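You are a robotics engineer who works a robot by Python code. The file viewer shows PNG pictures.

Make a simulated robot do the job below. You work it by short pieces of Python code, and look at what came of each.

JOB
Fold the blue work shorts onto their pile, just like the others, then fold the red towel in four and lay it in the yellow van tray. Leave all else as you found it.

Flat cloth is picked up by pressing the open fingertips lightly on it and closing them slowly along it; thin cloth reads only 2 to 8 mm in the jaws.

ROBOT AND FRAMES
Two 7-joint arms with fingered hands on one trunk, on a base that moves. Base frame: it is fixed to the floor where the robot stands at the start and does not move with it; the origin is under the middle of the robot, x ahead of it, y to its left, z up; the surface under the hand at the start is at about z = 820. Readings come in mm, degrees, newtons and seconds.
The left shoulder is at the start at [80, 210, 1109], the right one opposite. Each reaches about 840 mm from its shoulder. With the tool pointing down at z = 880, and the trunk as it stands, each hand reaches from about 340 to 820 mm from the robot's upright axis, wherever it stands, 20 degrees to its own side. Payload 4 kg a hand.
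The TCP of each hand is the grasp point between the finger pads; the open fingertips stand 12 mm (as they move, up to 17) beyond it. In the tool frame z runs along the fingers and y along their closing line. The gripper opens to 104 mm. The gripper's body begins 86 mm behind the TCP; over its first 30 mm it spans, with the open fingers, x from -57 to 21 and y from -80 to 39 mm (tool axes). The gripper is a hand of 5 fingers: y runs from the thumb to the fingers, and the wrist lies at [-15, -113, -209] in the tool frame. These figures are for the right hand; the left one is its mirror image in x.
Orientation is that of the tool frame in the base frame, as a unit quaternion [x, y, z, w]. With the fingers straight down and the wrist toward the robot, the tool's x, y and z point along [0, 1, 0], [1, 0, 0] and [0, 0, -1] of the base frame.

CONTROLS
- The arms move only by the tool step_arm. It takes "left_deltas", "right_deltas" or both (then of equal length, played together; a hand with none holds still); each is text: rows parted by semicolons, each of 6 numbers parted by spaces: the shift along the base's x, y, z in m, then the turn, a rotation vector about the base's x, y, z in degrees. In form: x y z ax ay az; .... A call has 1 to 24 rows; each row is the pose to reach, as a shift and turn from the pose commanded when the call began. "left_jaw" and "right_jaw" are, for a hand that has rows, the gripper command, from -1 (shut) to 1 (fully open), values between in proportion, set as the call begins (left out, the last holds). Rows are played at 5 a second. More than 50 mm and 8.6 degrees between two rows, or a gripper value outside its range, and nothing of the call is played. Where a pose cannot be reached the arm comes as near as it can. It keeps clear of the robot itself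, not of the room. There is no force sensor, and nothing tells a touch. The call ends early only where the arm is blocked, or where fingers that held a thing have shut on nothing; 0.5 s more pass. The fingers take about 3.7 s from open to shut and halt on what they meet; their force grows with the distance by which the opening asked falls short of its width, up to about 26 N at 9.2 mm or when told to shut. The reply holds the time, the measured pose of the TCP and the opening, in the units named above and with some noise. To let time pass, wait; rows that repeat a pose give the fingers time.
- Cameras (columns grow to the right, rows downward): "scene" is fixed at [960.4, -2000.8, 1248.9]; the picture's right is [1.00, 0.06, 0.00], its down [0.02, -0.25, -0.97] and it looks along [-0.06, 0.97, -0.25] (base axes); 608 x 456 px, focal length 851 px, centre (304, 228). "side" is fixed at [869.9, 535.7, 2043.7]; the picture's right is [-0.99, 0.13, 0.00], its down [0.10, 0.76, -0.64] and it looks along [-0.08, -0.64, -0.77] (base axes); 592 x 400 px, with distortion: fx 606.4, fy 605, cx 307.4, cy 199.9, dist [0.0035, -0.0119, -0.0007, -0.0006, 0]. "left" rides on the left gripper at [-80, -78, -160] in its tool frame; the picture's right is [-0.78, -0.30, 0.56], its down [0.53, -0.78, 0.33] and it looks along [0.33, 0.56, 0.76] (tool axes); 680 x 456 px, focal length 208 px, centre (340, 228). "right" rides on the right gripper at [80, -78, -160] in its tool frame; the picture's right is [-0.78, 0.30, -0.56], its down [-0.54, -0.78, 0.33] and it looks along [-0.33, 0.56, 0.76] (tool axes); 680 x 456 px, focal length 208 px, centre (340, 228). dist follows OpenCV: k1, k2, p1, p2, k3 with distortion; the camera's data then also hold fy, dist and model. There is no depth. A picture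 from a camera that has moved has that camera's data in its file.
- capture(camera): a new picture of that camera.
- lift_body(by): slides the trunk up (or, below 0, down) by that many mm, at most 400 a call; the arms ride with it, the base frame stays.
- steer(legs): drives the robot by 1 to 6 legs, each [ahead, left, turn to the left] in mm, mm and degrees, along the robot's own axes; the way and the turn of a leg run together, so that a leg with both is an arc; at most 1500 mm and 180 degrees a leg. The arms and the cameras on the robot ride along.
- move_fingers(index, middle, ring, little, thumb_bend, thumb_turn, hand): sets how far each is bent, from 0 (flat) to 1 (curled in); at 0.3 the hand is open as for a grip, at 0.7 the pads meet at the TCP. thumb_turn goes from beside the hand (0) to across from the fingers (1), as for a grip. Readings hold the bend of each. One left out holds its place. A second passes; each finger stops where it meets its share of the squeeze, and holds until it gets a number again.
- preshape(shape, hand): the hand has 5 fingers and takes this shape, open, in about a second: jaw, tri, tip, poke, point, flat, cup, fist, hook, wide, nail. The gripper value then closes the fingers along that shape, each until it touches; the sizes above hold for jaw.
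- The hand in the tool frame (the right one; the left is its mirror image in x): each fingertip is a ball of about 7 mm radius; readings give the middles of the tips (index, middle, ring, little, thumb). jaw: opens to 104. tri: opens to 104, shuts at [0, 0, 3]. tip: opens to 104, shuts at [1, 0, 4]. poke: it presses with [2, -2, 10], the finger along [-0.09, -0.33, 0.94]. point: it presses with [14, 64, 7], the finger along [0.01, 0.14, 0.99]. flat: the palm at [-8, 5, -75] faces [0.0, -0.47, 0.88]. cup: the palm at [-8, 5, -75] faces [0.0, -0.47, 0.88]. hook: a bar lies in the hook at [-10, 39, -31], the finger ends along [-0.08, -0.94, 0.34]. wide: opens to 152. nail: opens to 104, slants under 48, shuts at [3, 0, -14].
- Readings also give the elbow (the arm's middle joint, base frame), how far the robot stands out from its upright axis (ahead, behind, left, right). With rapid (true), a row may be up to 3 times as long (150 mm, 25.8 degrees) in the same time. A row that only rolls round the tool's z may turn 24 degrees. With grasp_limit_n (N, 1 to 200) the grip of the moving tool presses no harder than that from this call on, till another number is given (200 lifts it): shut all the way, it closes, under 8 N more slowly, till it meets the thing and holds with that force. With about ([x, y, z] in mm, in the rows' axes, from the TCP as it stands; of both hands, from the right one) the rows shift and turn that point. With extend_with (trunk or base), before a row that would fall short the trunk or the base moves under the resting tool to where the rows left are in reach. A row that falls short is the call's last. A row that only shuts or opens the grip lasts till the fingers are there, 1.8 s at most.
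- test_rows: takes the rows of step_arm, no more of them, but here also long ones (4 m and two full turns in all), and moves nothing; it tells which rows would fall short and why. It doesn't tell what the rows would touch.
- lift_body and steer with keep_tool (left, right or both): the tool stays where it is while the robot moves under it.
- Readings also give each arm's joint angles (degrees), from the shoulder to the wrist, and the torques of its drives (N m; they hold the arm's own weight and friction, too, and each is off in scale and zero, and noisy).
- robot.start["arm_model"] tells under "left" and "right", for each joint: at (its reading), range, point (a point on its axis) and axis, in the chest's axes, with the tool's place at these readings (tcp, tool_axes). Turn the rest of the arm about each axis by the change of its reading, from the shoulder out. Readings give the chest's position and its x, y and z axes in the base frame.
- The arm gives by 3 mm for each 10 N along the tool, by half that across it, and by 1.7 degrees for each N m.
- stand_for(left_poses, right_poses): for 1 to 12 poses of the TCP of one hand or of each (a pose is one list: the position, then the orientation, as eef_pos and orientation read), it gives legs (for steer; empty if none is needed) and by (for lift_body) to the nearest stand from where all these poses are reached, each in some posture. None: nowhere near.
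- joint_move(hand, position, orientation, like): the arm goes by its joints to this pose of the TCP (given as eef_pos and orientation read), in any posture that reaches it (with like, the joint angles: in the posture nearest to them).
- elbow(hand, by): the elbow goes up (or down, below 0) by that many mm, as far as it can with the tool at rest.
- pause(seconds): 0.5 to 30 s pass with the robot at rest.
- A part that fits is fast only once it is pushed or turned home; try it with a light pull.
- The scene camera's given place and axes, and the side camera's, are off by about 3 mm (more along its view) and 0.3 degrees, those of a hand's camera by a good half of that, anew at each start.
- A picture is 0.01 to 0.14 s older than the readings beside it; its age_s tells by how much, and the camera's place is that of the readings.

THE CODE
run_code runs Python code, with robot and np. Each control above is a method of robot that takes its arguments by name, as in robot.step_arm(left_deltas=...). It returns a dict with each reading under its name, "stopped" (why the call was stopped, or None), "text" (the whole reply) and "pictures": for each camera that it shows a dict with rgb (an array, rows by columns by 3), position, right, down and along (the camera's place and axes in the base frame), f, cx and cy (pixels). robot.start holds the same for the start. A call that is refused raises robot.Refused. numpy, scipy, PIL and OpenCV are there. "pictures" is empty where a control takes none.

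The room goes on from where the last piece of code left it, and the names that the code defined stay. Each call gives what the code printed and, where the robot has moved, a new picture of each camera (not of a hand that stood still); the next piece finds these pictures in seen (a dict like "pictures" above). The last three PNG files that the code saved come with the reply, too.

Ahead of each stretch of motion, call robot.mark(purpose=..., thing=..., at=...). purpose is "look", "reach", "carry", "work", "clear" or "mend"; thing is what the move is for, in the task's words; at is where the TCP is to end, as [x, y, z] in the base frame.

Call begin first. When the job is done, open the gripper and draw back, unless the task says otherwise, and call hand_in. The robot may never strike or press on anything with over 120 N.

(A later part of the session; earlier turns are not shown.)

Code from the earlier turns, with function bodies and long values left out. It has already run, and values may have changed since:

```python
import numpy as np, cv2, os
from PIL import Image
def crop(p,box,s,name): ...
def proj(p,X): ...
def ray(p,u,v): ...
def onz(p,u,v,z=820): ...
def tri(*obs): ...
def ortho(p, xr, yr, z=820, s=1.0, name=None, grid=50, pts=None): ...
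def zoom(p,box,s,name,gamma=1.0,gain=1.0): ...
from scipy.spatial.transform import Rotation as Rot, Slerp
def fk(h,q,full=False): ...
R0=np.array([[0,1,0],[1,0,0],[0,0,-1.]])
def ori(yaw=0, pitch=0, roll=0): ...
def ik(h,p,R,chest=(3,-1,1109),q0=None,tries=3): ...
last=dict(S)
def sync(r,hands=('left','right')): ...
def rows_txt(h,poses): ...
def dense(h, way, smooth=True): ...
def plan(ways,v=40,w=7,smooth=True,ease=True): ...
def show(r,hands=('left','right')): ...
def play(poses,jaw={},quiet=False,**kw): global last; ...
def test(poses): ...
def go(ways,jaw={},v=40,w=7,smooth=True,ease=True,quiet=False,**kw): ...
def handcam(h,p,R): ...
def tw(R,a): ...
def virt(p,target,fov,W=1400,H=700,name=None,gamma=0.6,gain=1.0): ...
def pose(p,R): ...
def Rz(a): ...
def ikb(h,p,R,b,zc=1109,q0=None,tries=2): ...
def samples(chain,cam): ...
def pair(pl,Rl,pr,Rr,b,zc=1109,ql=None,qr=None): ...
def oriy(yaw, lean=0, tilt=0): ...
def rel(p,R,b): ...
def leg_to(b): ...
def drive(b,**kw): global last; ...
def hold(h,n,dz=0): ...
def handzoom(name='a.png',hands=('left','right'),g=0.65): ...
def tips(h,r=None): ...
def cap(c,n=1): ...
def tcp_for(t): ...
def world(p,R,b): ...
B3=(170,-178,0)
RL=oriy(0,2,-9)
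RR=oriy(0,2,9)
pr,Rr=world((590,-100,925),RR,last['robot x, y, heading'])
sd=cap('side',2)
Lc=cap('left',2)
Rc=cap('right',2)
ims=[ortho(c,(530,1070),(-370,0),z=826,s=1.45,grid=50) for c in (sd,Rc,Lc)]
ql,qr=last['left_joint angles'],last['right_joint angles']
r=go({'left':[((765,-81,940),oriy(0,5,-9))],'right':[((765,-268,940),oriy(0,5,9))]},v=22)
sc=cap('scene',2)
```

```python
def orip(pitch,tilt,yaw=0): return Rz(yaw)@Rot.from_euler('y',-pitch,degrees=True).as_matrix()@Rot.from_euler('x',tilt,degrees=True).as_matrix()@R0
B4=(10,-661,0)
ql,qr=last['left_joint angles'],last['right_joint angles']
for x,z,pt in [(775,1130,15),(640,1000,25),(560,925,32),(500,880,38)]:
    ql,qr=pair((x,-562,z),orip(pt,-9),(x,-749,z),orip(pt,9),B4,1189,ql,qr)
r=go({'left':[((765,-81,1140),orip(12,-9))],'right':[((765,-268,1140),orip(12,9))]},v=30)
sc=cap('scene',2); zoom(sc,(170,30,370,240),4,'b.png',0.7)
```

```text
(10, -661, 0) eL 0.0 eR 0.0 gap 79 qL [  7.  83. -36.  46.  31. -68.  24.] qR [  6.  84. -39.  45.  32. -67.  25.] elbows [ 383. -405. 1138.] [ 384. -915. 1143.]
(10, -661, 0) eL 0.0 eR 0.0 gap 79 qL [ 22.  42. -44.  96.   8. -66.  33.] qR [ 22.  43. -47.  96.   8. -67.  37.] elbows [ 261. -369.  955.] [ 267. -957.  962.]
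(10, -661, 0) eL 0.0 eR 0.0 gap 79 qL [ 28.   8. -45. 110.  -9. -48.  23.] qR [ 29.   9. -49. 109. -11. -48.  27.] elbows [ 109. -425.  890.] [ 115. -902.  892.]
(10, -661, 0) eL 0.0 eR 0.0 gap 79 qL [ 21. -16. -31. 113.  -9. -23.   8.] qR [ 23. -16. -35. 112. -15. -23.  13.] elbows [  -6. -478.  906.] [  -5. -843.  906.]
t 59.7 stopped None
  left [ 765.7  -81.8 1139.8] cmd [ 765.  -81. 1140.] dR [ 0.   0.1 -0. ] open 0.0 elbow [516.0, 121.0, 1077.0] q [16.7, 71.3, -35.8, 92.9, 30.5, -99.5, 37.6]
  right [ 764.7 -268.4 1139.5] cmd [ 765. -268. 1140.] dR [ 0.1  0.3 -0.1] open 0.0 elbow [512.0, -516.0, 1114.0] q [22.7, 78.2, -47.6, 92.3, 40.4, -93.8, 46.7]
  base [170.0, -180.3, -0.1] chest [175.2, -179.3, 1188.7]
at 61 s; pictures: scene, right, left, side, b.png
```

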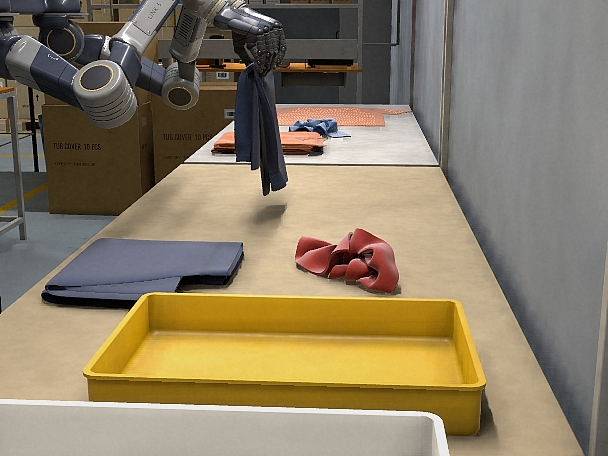

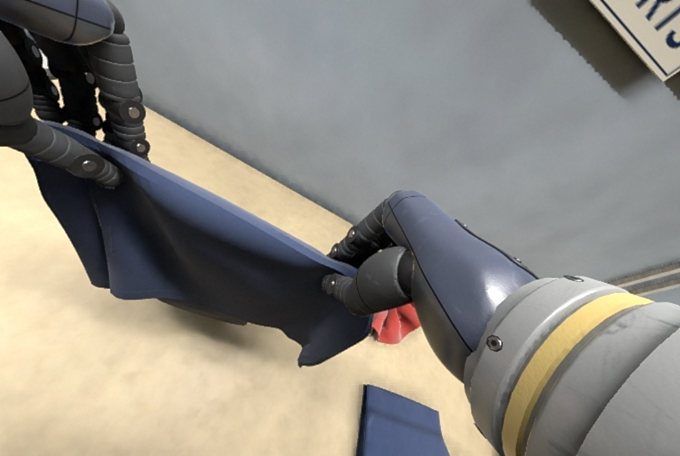

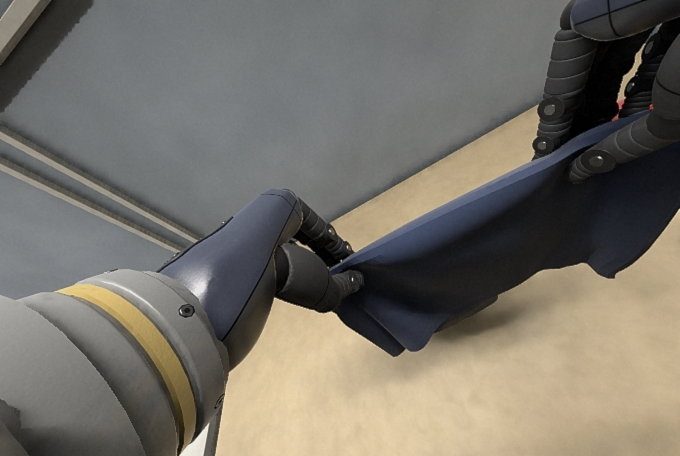

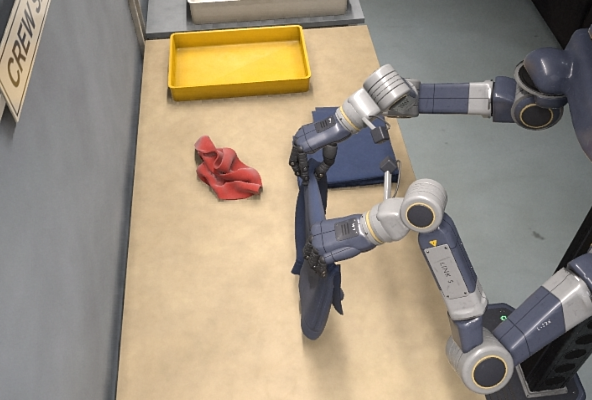

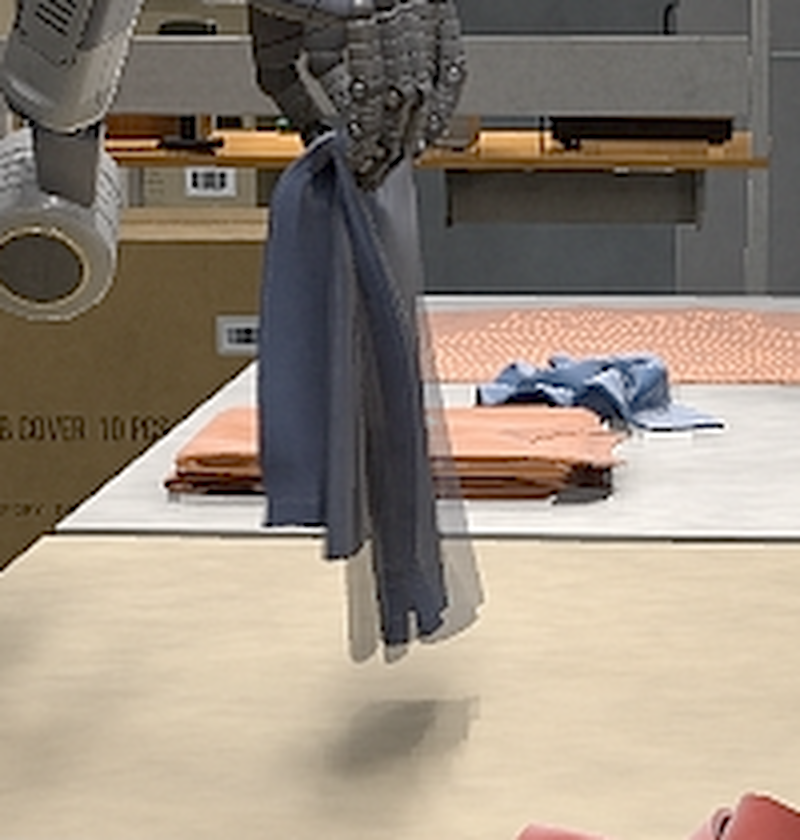

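```python
B4=(30,-661,0)
robot.mark(purpose='carry',thing='folded blue shorts to their pile',at=[785,-749,1125])
r=drive(B4)
r=go({'left':[((785,-562,1128),orip(15,-9))],'right':[((785,-749,1128),orip(15,9))]},v=22)
sc=cap('scene',1); 
im=zoom(sc,(20,30,340,320),4,None,0.7)
for X in [(755,-512,846),(753,-702,846),(485,-790,846),(485,-520,846)]:
    u,v=proj(sc,X)[0]; cv2.circle(im,(int((u-20)*4),int((v-30)*4)),5,(0,255,0),1)
Image.fromarray(im).save('b.png')
for h in('left','right'): print(h,r[h+'_fingertips'])
```

```text
leg [-1.396e+02 -4.808e+02  1.000e-01]
t 65.4 stopped None
  left [ 622.6 -563.  1138.8] cmd [ 622.6 -563.  1138.8] dR [ 0. -0. -0.] open 0.0 elbow [373.0, -361.0, 1077.0] q [16.8, 71.2, -35.8, 93.0, 30.5, -99.4, 37.6]
  right [ 620.9 -749.9 1139.3] cmd [ 620.9 -749.9 1139.3] dR [-0. -0. -0.] open 0.0 elbow [367.0, -998.0, 1114.0] q [22.6, 78.2, -47.6, 92.3, 40.3, -93.8, 46.7]
  base [29.4, -662.9, -0.4] chest [31.7, -657.9, 1188.6]
t 68.1 stopped None
  left [ 784.9 -565.2 1128.1] cmd [ 785. -562. 1128.] dR [0.3 0.  0.2] open 0.0 elbow [399.0, -402.0, 1128.0] q [7.8, 81.4, -35.7, 51.0, 29.0, -70.9, 25.3]
  right [ 784.4 -751.4 1127.9] cmd [ 785. -749. 1128.] dR [-0.2  0.1 -0.1] open 0.0 elbow [396.0, -939.0, 1151.0] q [9.7, 85.4, -47.5, 49.4, 38.6, -67.2, 30.0]
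  base [29.3, -663.3, -0.4] chest [32.1, -660.4, 1188.5]
left [[-7.6, 2.5, 3.8], [11.1, 2.4, 3.5], [26.9, -2.3, -0.8], [43.2, 2.3, -11.3], [-2.8, -15.8, 3.2]]
right [[6.9, 3.4, 5.4], [-13.9, 4.3, 4.3], [-28.0, 0.5, 0.7], [-43.1, 1.6, -12.7], [-0.6, -14.3, 3.0]]
at 69 s; pictures: scene, right, left, side, b.png
```

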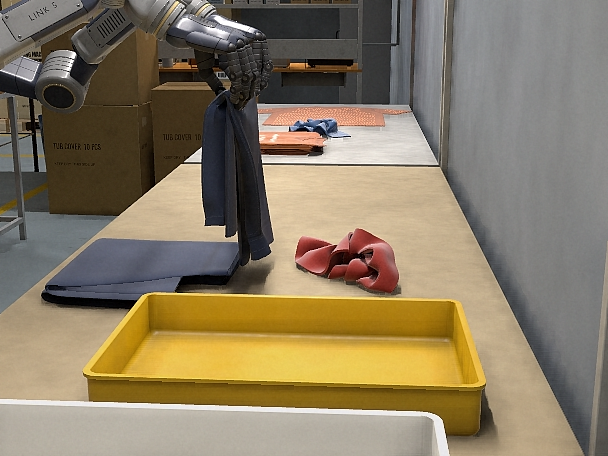

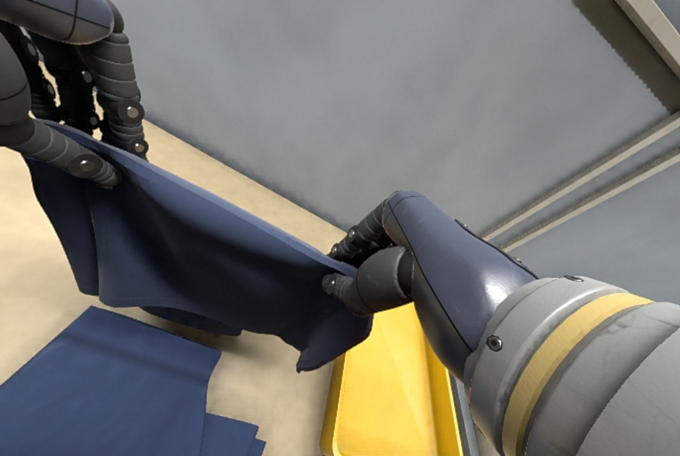

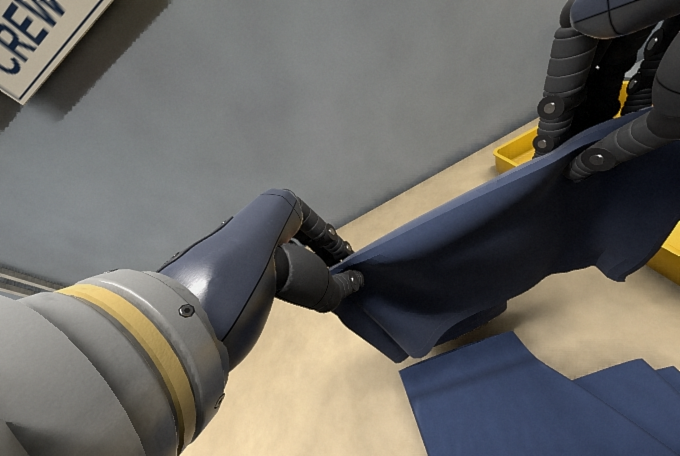

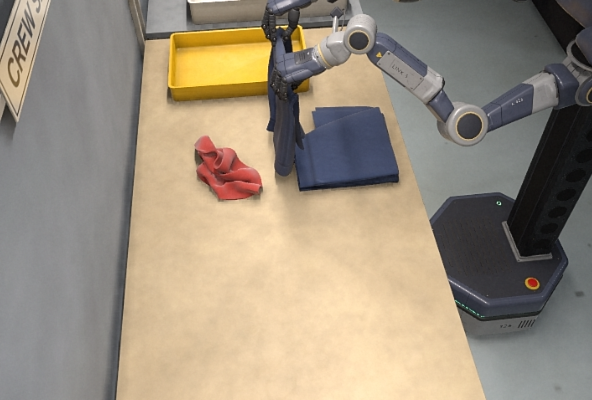

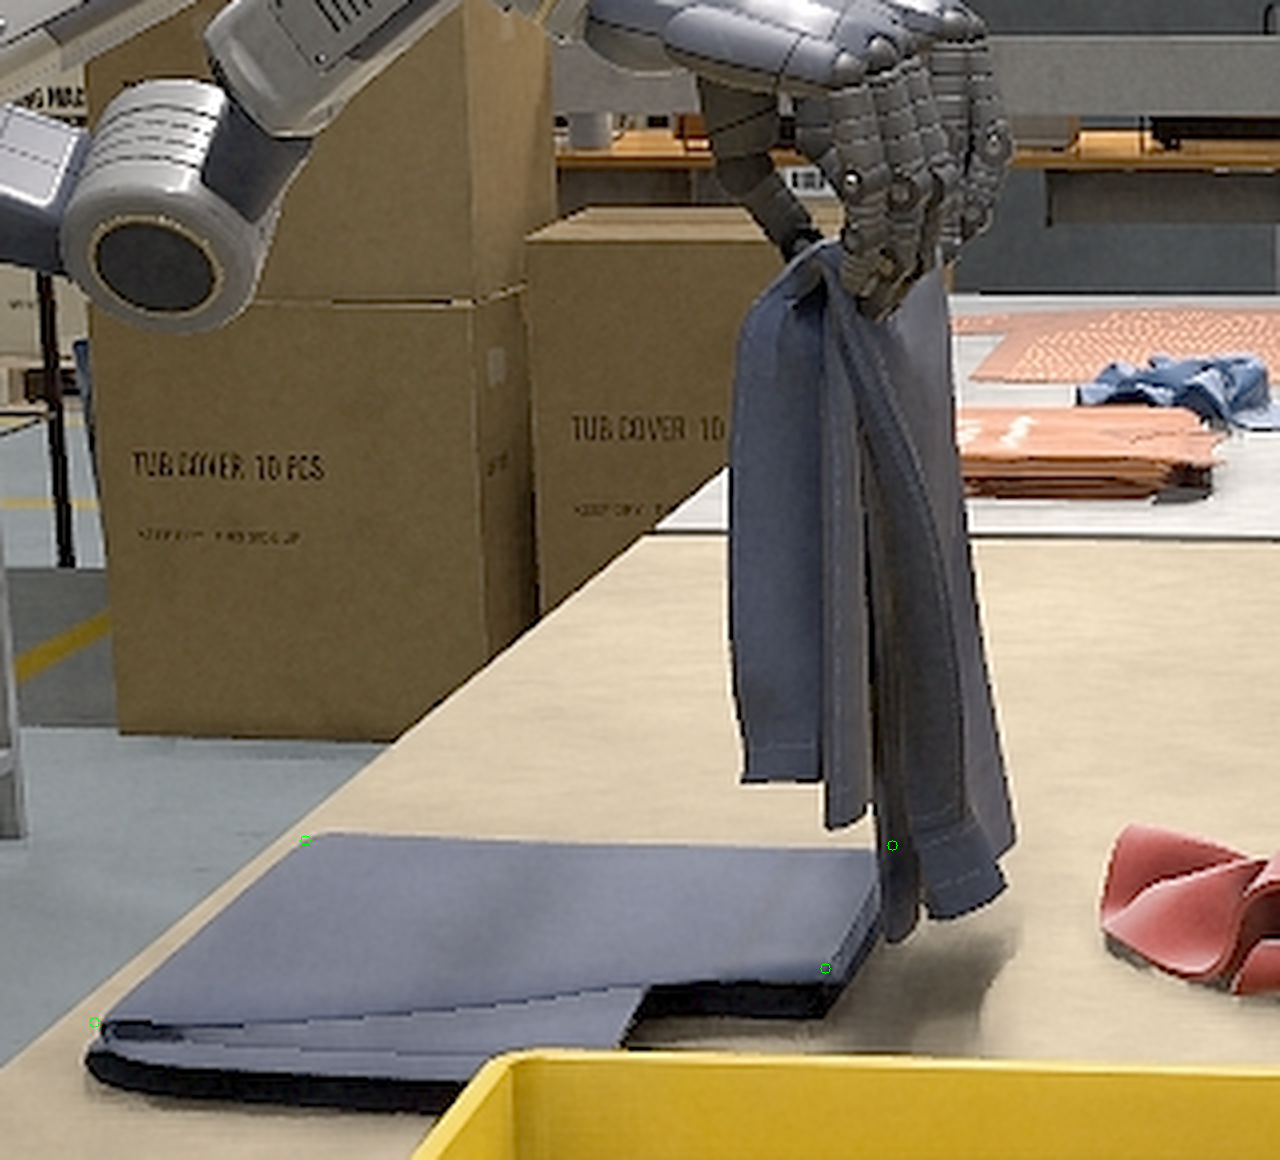

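```python
robot.mark(purpose='carry',thing='folded blue shorts onto their pile',at=[530,-749,890])
path=[(785,1080,16),(750,1040,19),(680,1010,23),(605,960,28),(545,905,34)]
r=go({'left':[((x,-561,z),orip(pt,-9)) for x,z,pt in path],'right':[((x,-748,z),orip(pt,9)) for x,z,pt in path]},v=22)
sc=cap('scene',2); zoom(sc,(20,150,340,320),5,'a.png',0.7)
sd=cap('side',2); ortho(sd,(430,830),(-900,-450),z=852,s=2.2,name='b.png')
```

```text
t 73.8 stopped None
  left [ 544.4 -563.9  905.1] cmd [ 545. -561.  905.] dR [ 0.2 -0.  -0.1] open 0.0 elbow [62.0, -470.0, 893.0] q [41.0, -6.9, -52.7, 113.8, -9.8, -38.0, 11.5]
  right [ 544.7 -750.4  905.4] cmd [ 545. -748.  905.] dR [0.2 0.  0. ] open 0.0 elbow [101.0, -951.0, 899.0] q [78.4, 13.9, -106.1, 112.7, -20.6, -43.8, 42.7]
  base [29.3, -663.3, -0.4] chest [29.2, -660.9, 1189.0]
at 74 s; pictures: scene, right, left, side, a.png, b.png
```

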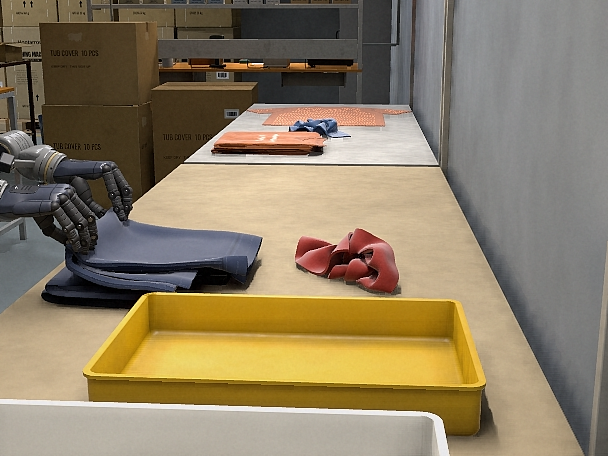

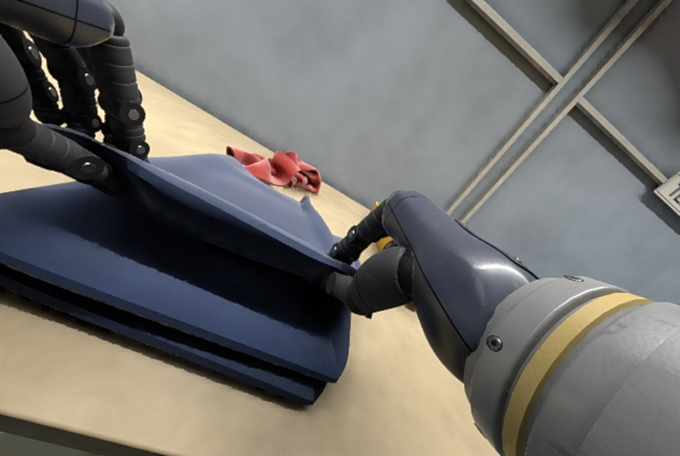

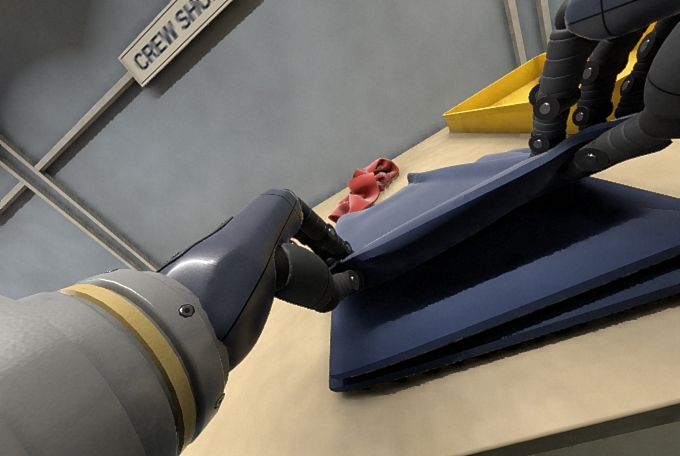

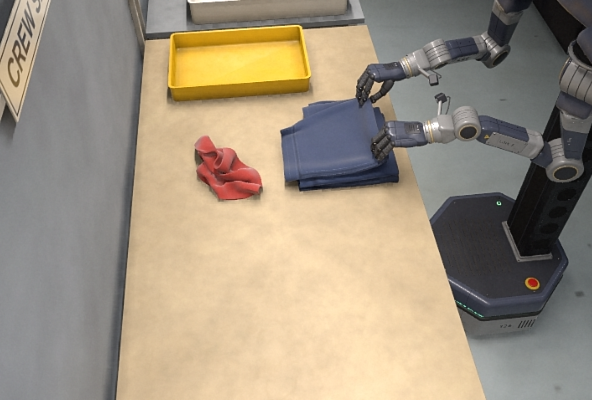

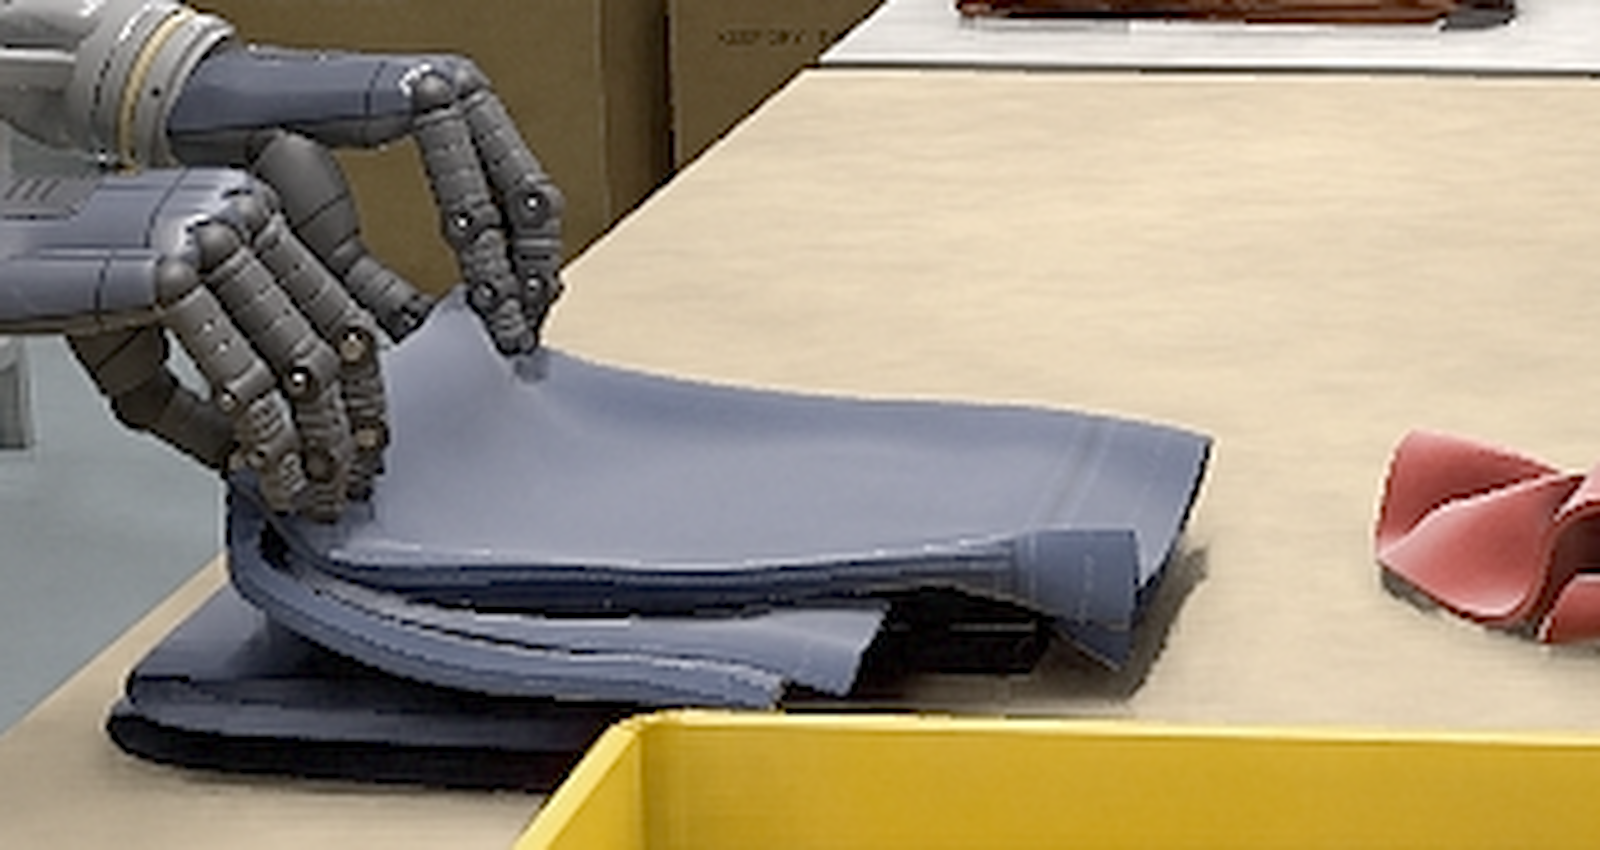

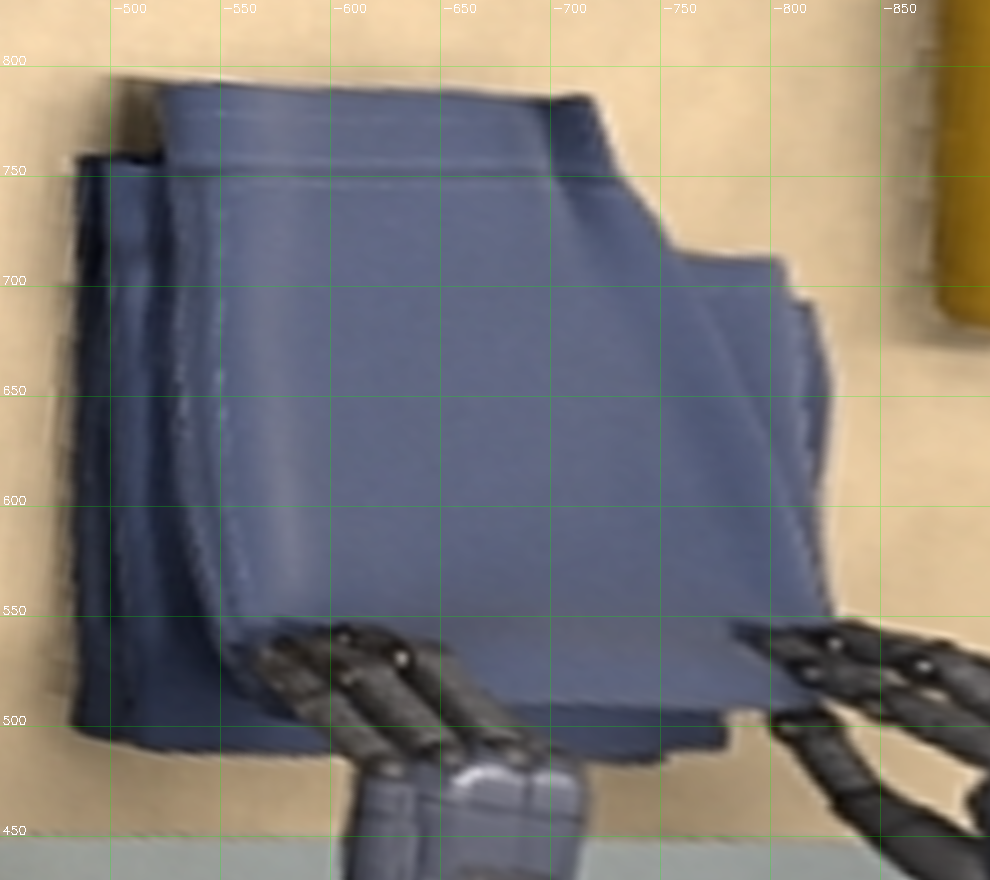

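```python
robot.mark(purpose='carry',thing='folded blue shorts onto their pile',at=[506,-738,879])
r=go({'left':[((507,-551,879),orip(38,-9))],'right':[((507,-738,879),orip(38,9))]},v=14)
sc=cap('scene',2); zoom(sc,(20,150,340,320),5,'a.png',0.7)
sd=cap('side',2); ortho(sd,(430,830),(-900,-450),z=852,s=2.2,name='b.png')
print(tips('left').round(),tips('right').round())
```

```text
t 75.4 stopped None
  left [ 506.2 -554.4  879.6] cmd [ 507. -551.  879.] dR [0.1 0.  0.3] open 0.0 elbow [-6.0, -510.0, 918.0] q [32.8, -22.3, -36.4, 115.1, 4.2, -22.2, -10.5]
  right [ 505.7 -740.8  879.3] cmd [ 507. -738.  879.] dR [-0.   0.1 -0.2] open 0.0 elbow [90.0, -1007.0, 921.0] q [89.6, 24.2, -132.1, 113.1, -44.0, -44.1, 72.3]
  base [29.3, -663.3, -0.4] chest [28.6, -661.3, 1189.0]
[[ 511. -562.  879.]
 [ 511. -544.  877.]
 [ 507. -527.  875.]
 [ 505. -510.  885.]
 [ 496. -558.  869.]] [[ 511. -733.  878.]
 [ 513. -748.  878.]
 [ 511. -768.  876.]
 [ 503. -785.  885.]
 [ 496. -739.  869.]]
at 75 s; pictures: scene, right, left, side, a.png, b.png
```

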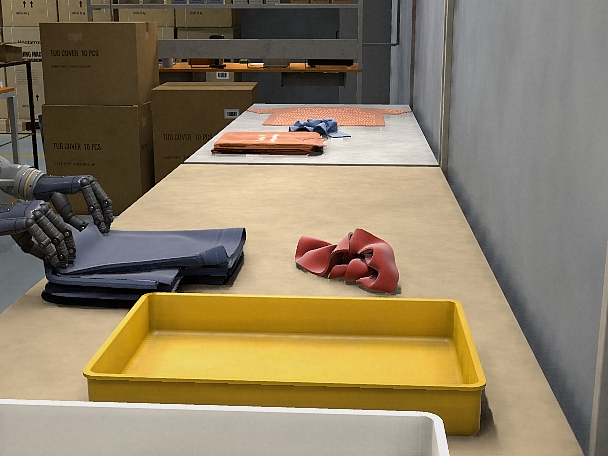

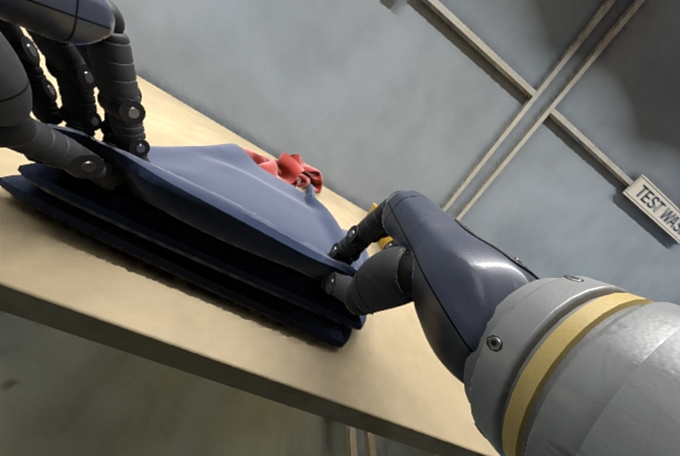

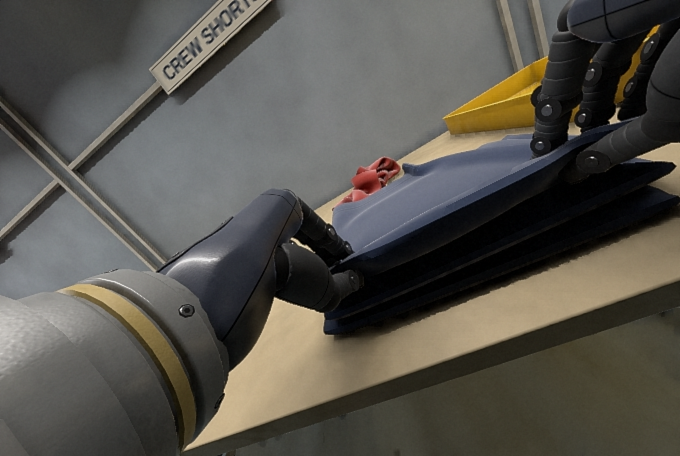

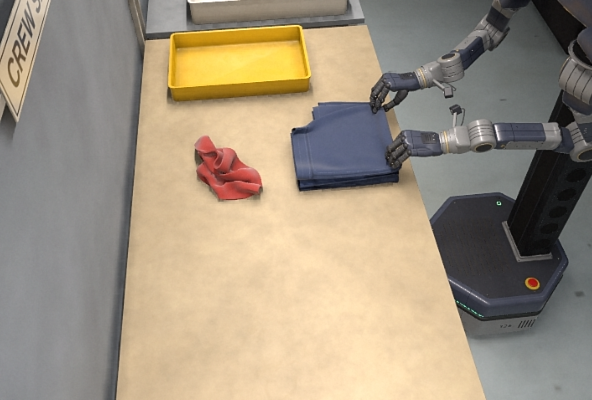

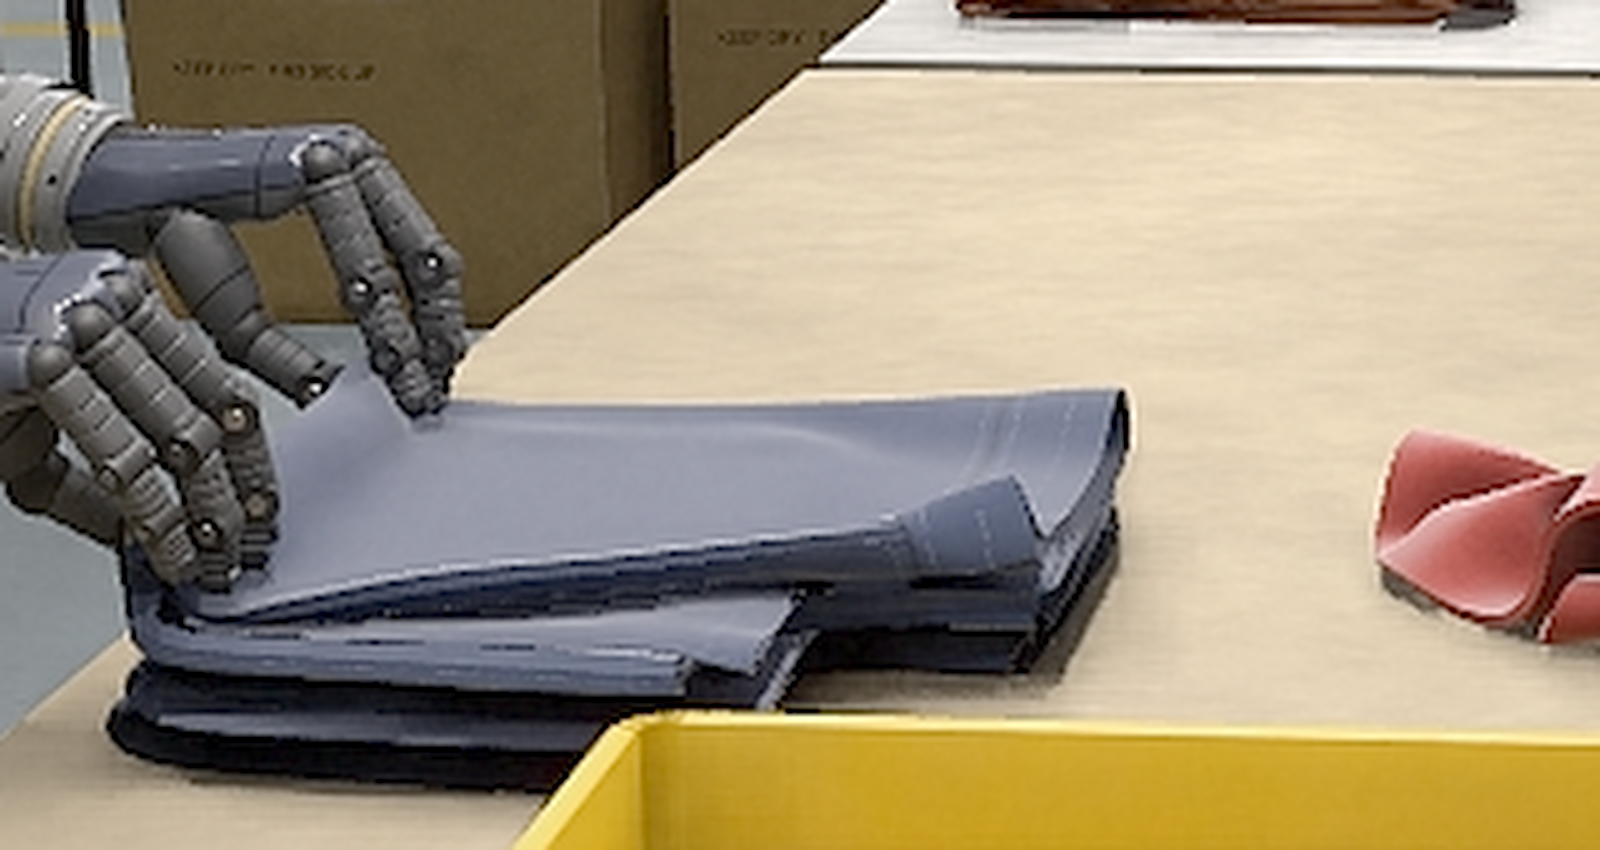

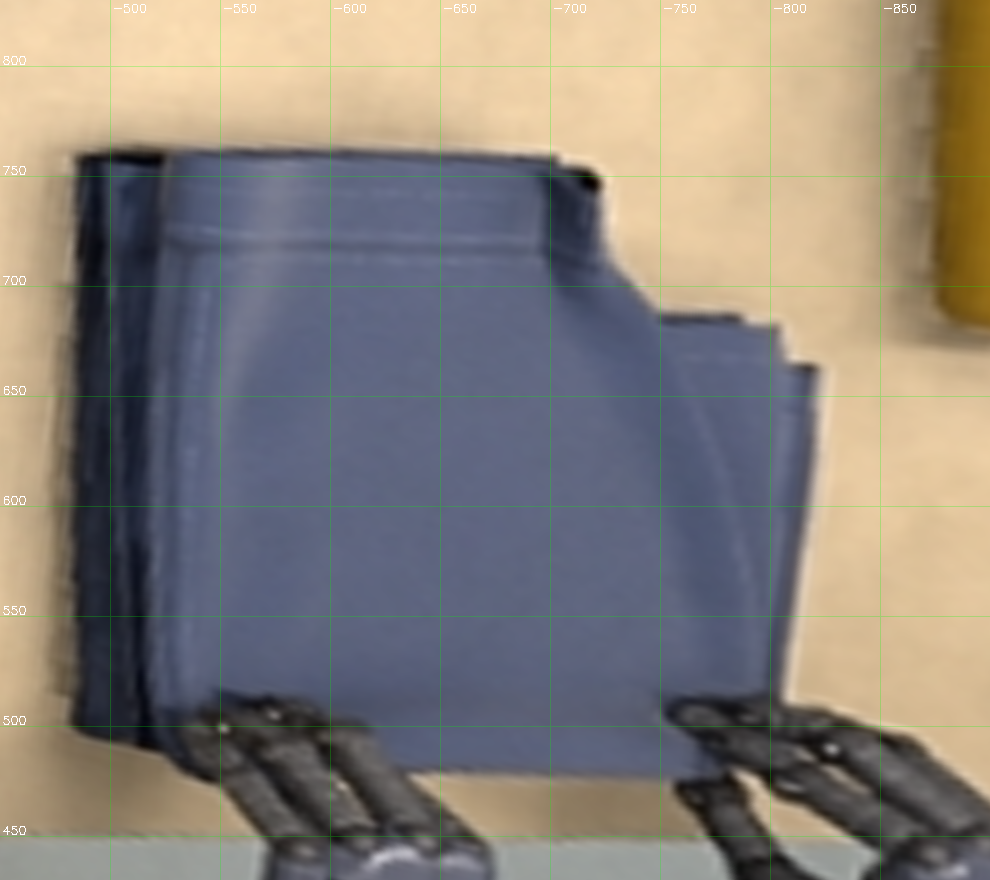

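```python
robot.mark(purpose='clear',thing='blue shorts on their pile',at=[490,-745,950])
pp=plan({'left':[((485,-549,892),orip(34,-9)),((492,-535,955),orip(15,-6))],'right':[((485,-740,892),orip(34,9)),((492,-752,955),orip(15,6))]},v=16,w=5)
pp={h:hold(h,6,2)+pp[h] for h in pp}
r=play(pp,jaw={'left':-0.1,'right':-0.1})
sc=cap('scene',3); zoom(sc,(20,150,340,320),5,'a.png',0.7)
sd=cap('side',3); ortho(sd,(430,830),(-900,-450),z=856,s=2.2,name='b.png')
```

```text
t 79.2 stopped None
  left [ 491.2 -537.9  955.8] cmd [ 492. -535.  955.] dR [ 0.  -0.1 -0. ] open 46.6 elbow [165.0, -384.0, 901.0] q [39.7, 18.6, -58.1, 127.1, 0.7, -86.2, 26.6]
  right [ 490.9 -754.2  955.3] cmd [ 492. -752.  955.] dR [ 0.1 -0.1  0. ] open 47.5 elbow [200.0, -975.0, 924.0] q [39.4, 29.1, -70.4, 124.7, 1.0, -87.8, 41.7]
  base [29.3, -663.3, -0.4] chest [29.2, -660.4, 1189.0]
at 79 s; pictures: scene, right, left, side, a.png, b.png
```

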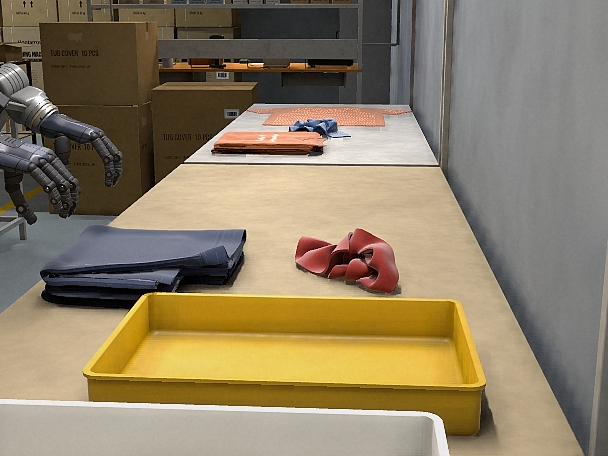

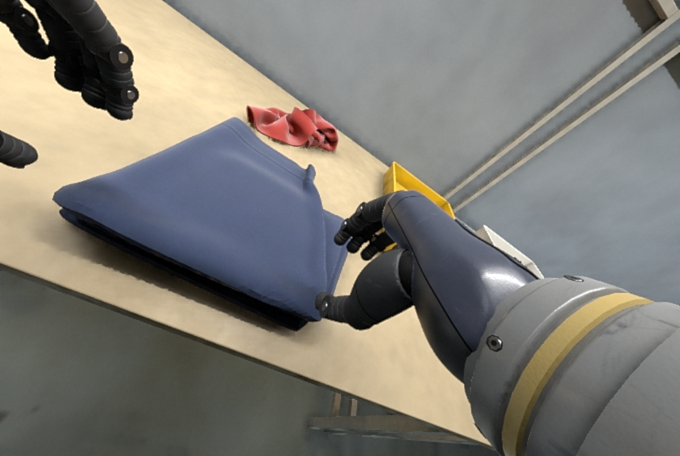

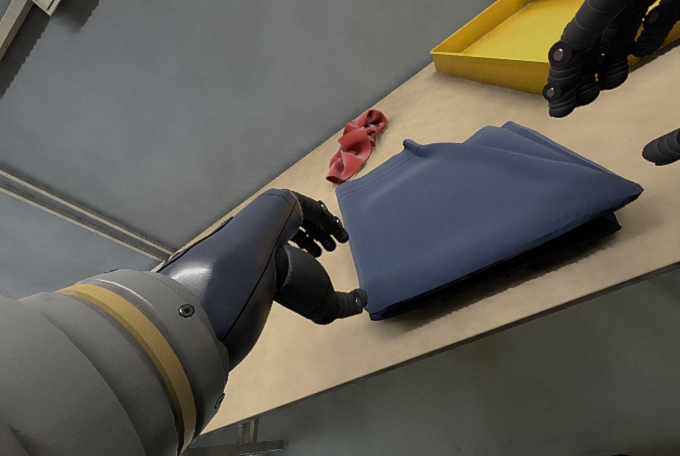

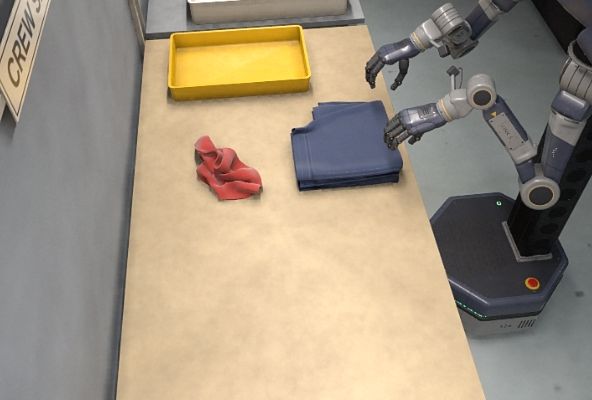

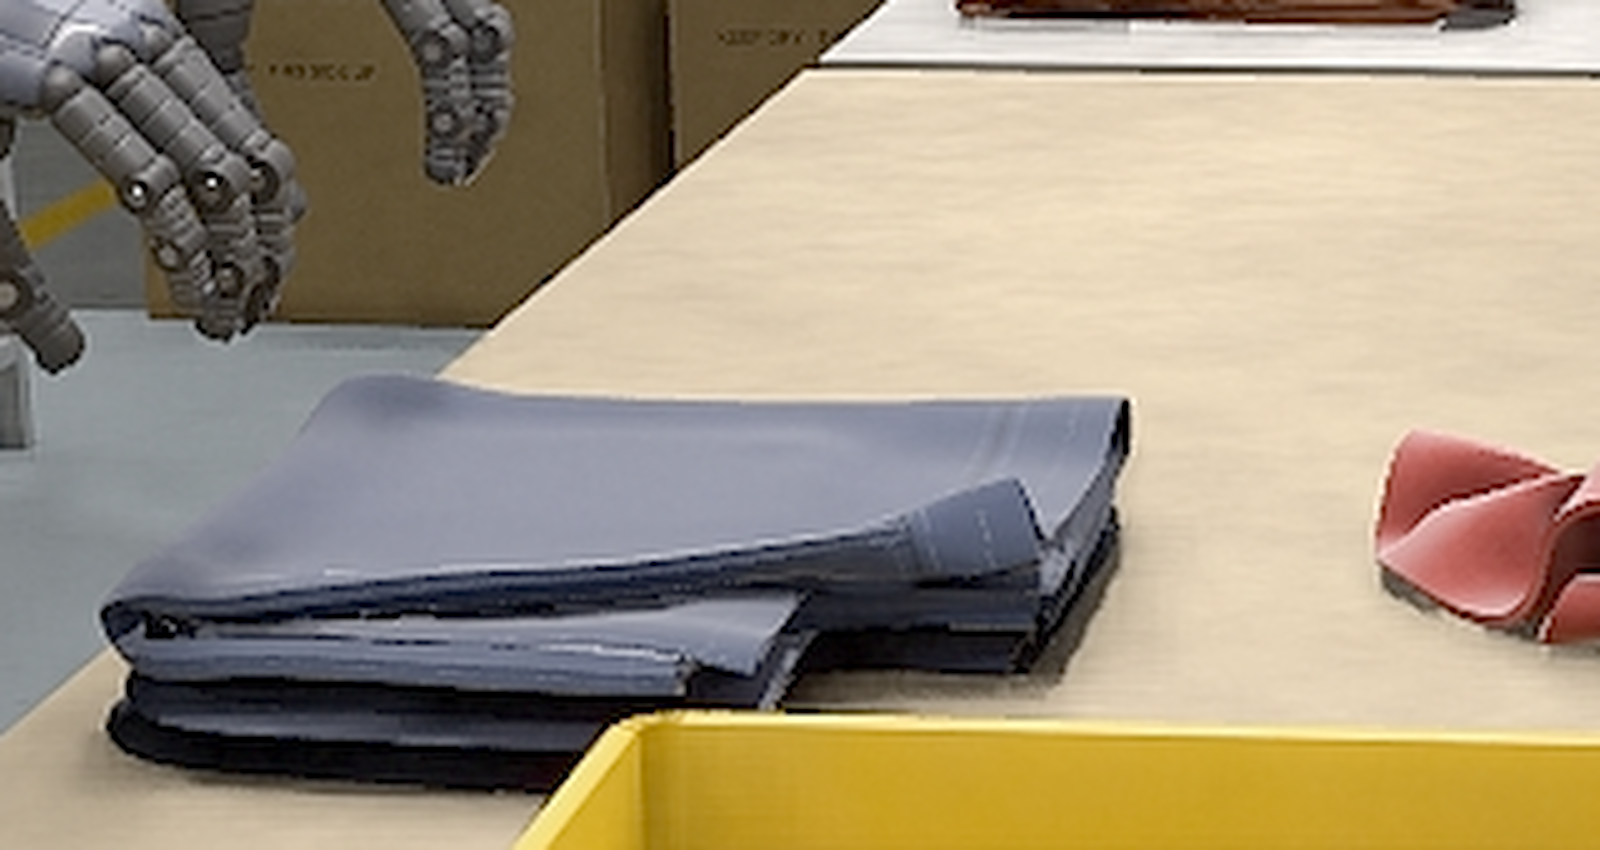

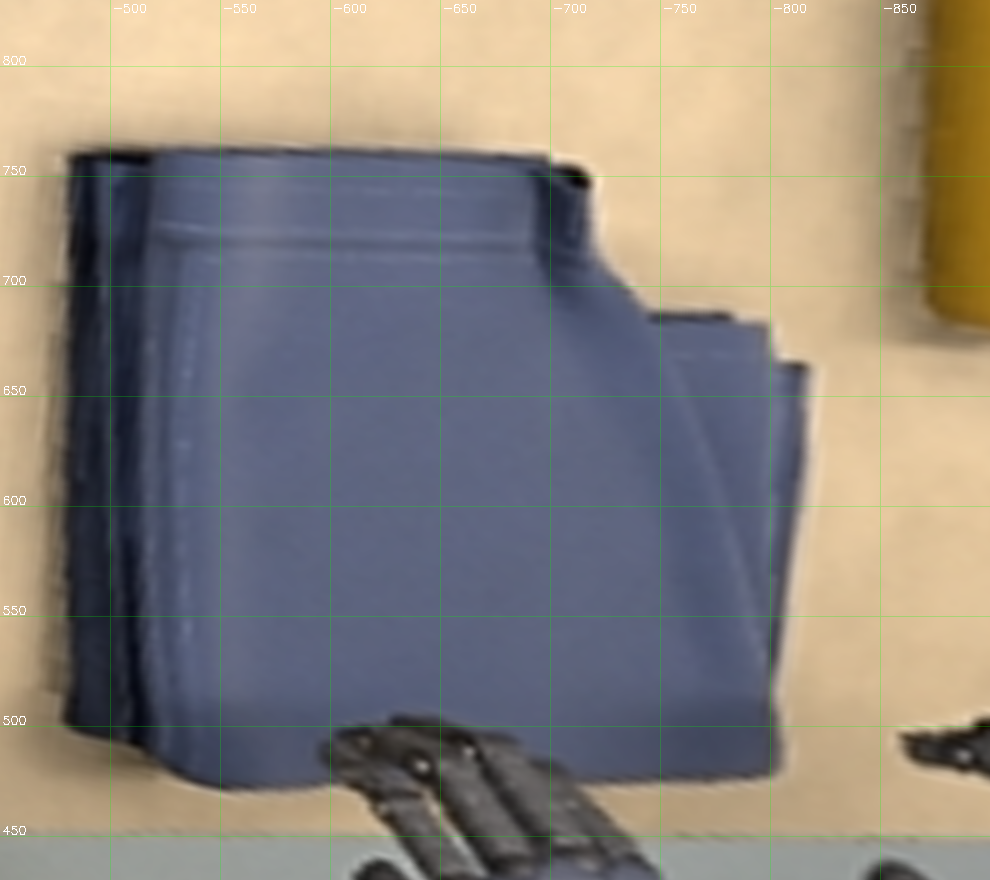

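```python
sc=cap('scene',6);sd=cap('side',6);Rc=cap('right',4);Lc=cap('left',4)
print('corner tip',tri((sc,20+1017/5,150+480/5),(Rc,309,165),(Lc,404,141)))
zoom(sc,(285,220,410,300),12,'a.png',0.7)
zoom(sd,(185,128,272,208),13,'b.png',0.8)
a=virt(Rc,(940,-610,845),30,W=800,H=450,gamma=0.8)['rgb'];b=virt(Lc,(940,-610,845),30,W=800,H=450,gamma=0.7)['rgb']
Image.fromarray(np.hstack([a,b])).save('c.png')
```

```text
corner tip (array([ 746.11097787, -682.51293858,  884.43229274]), [array([ 0. , -0.3]), array([ 0.8, -0.4]), array([0.1, 1.2])])
at 79 s; pictures: a.png, b.png, c.png
```

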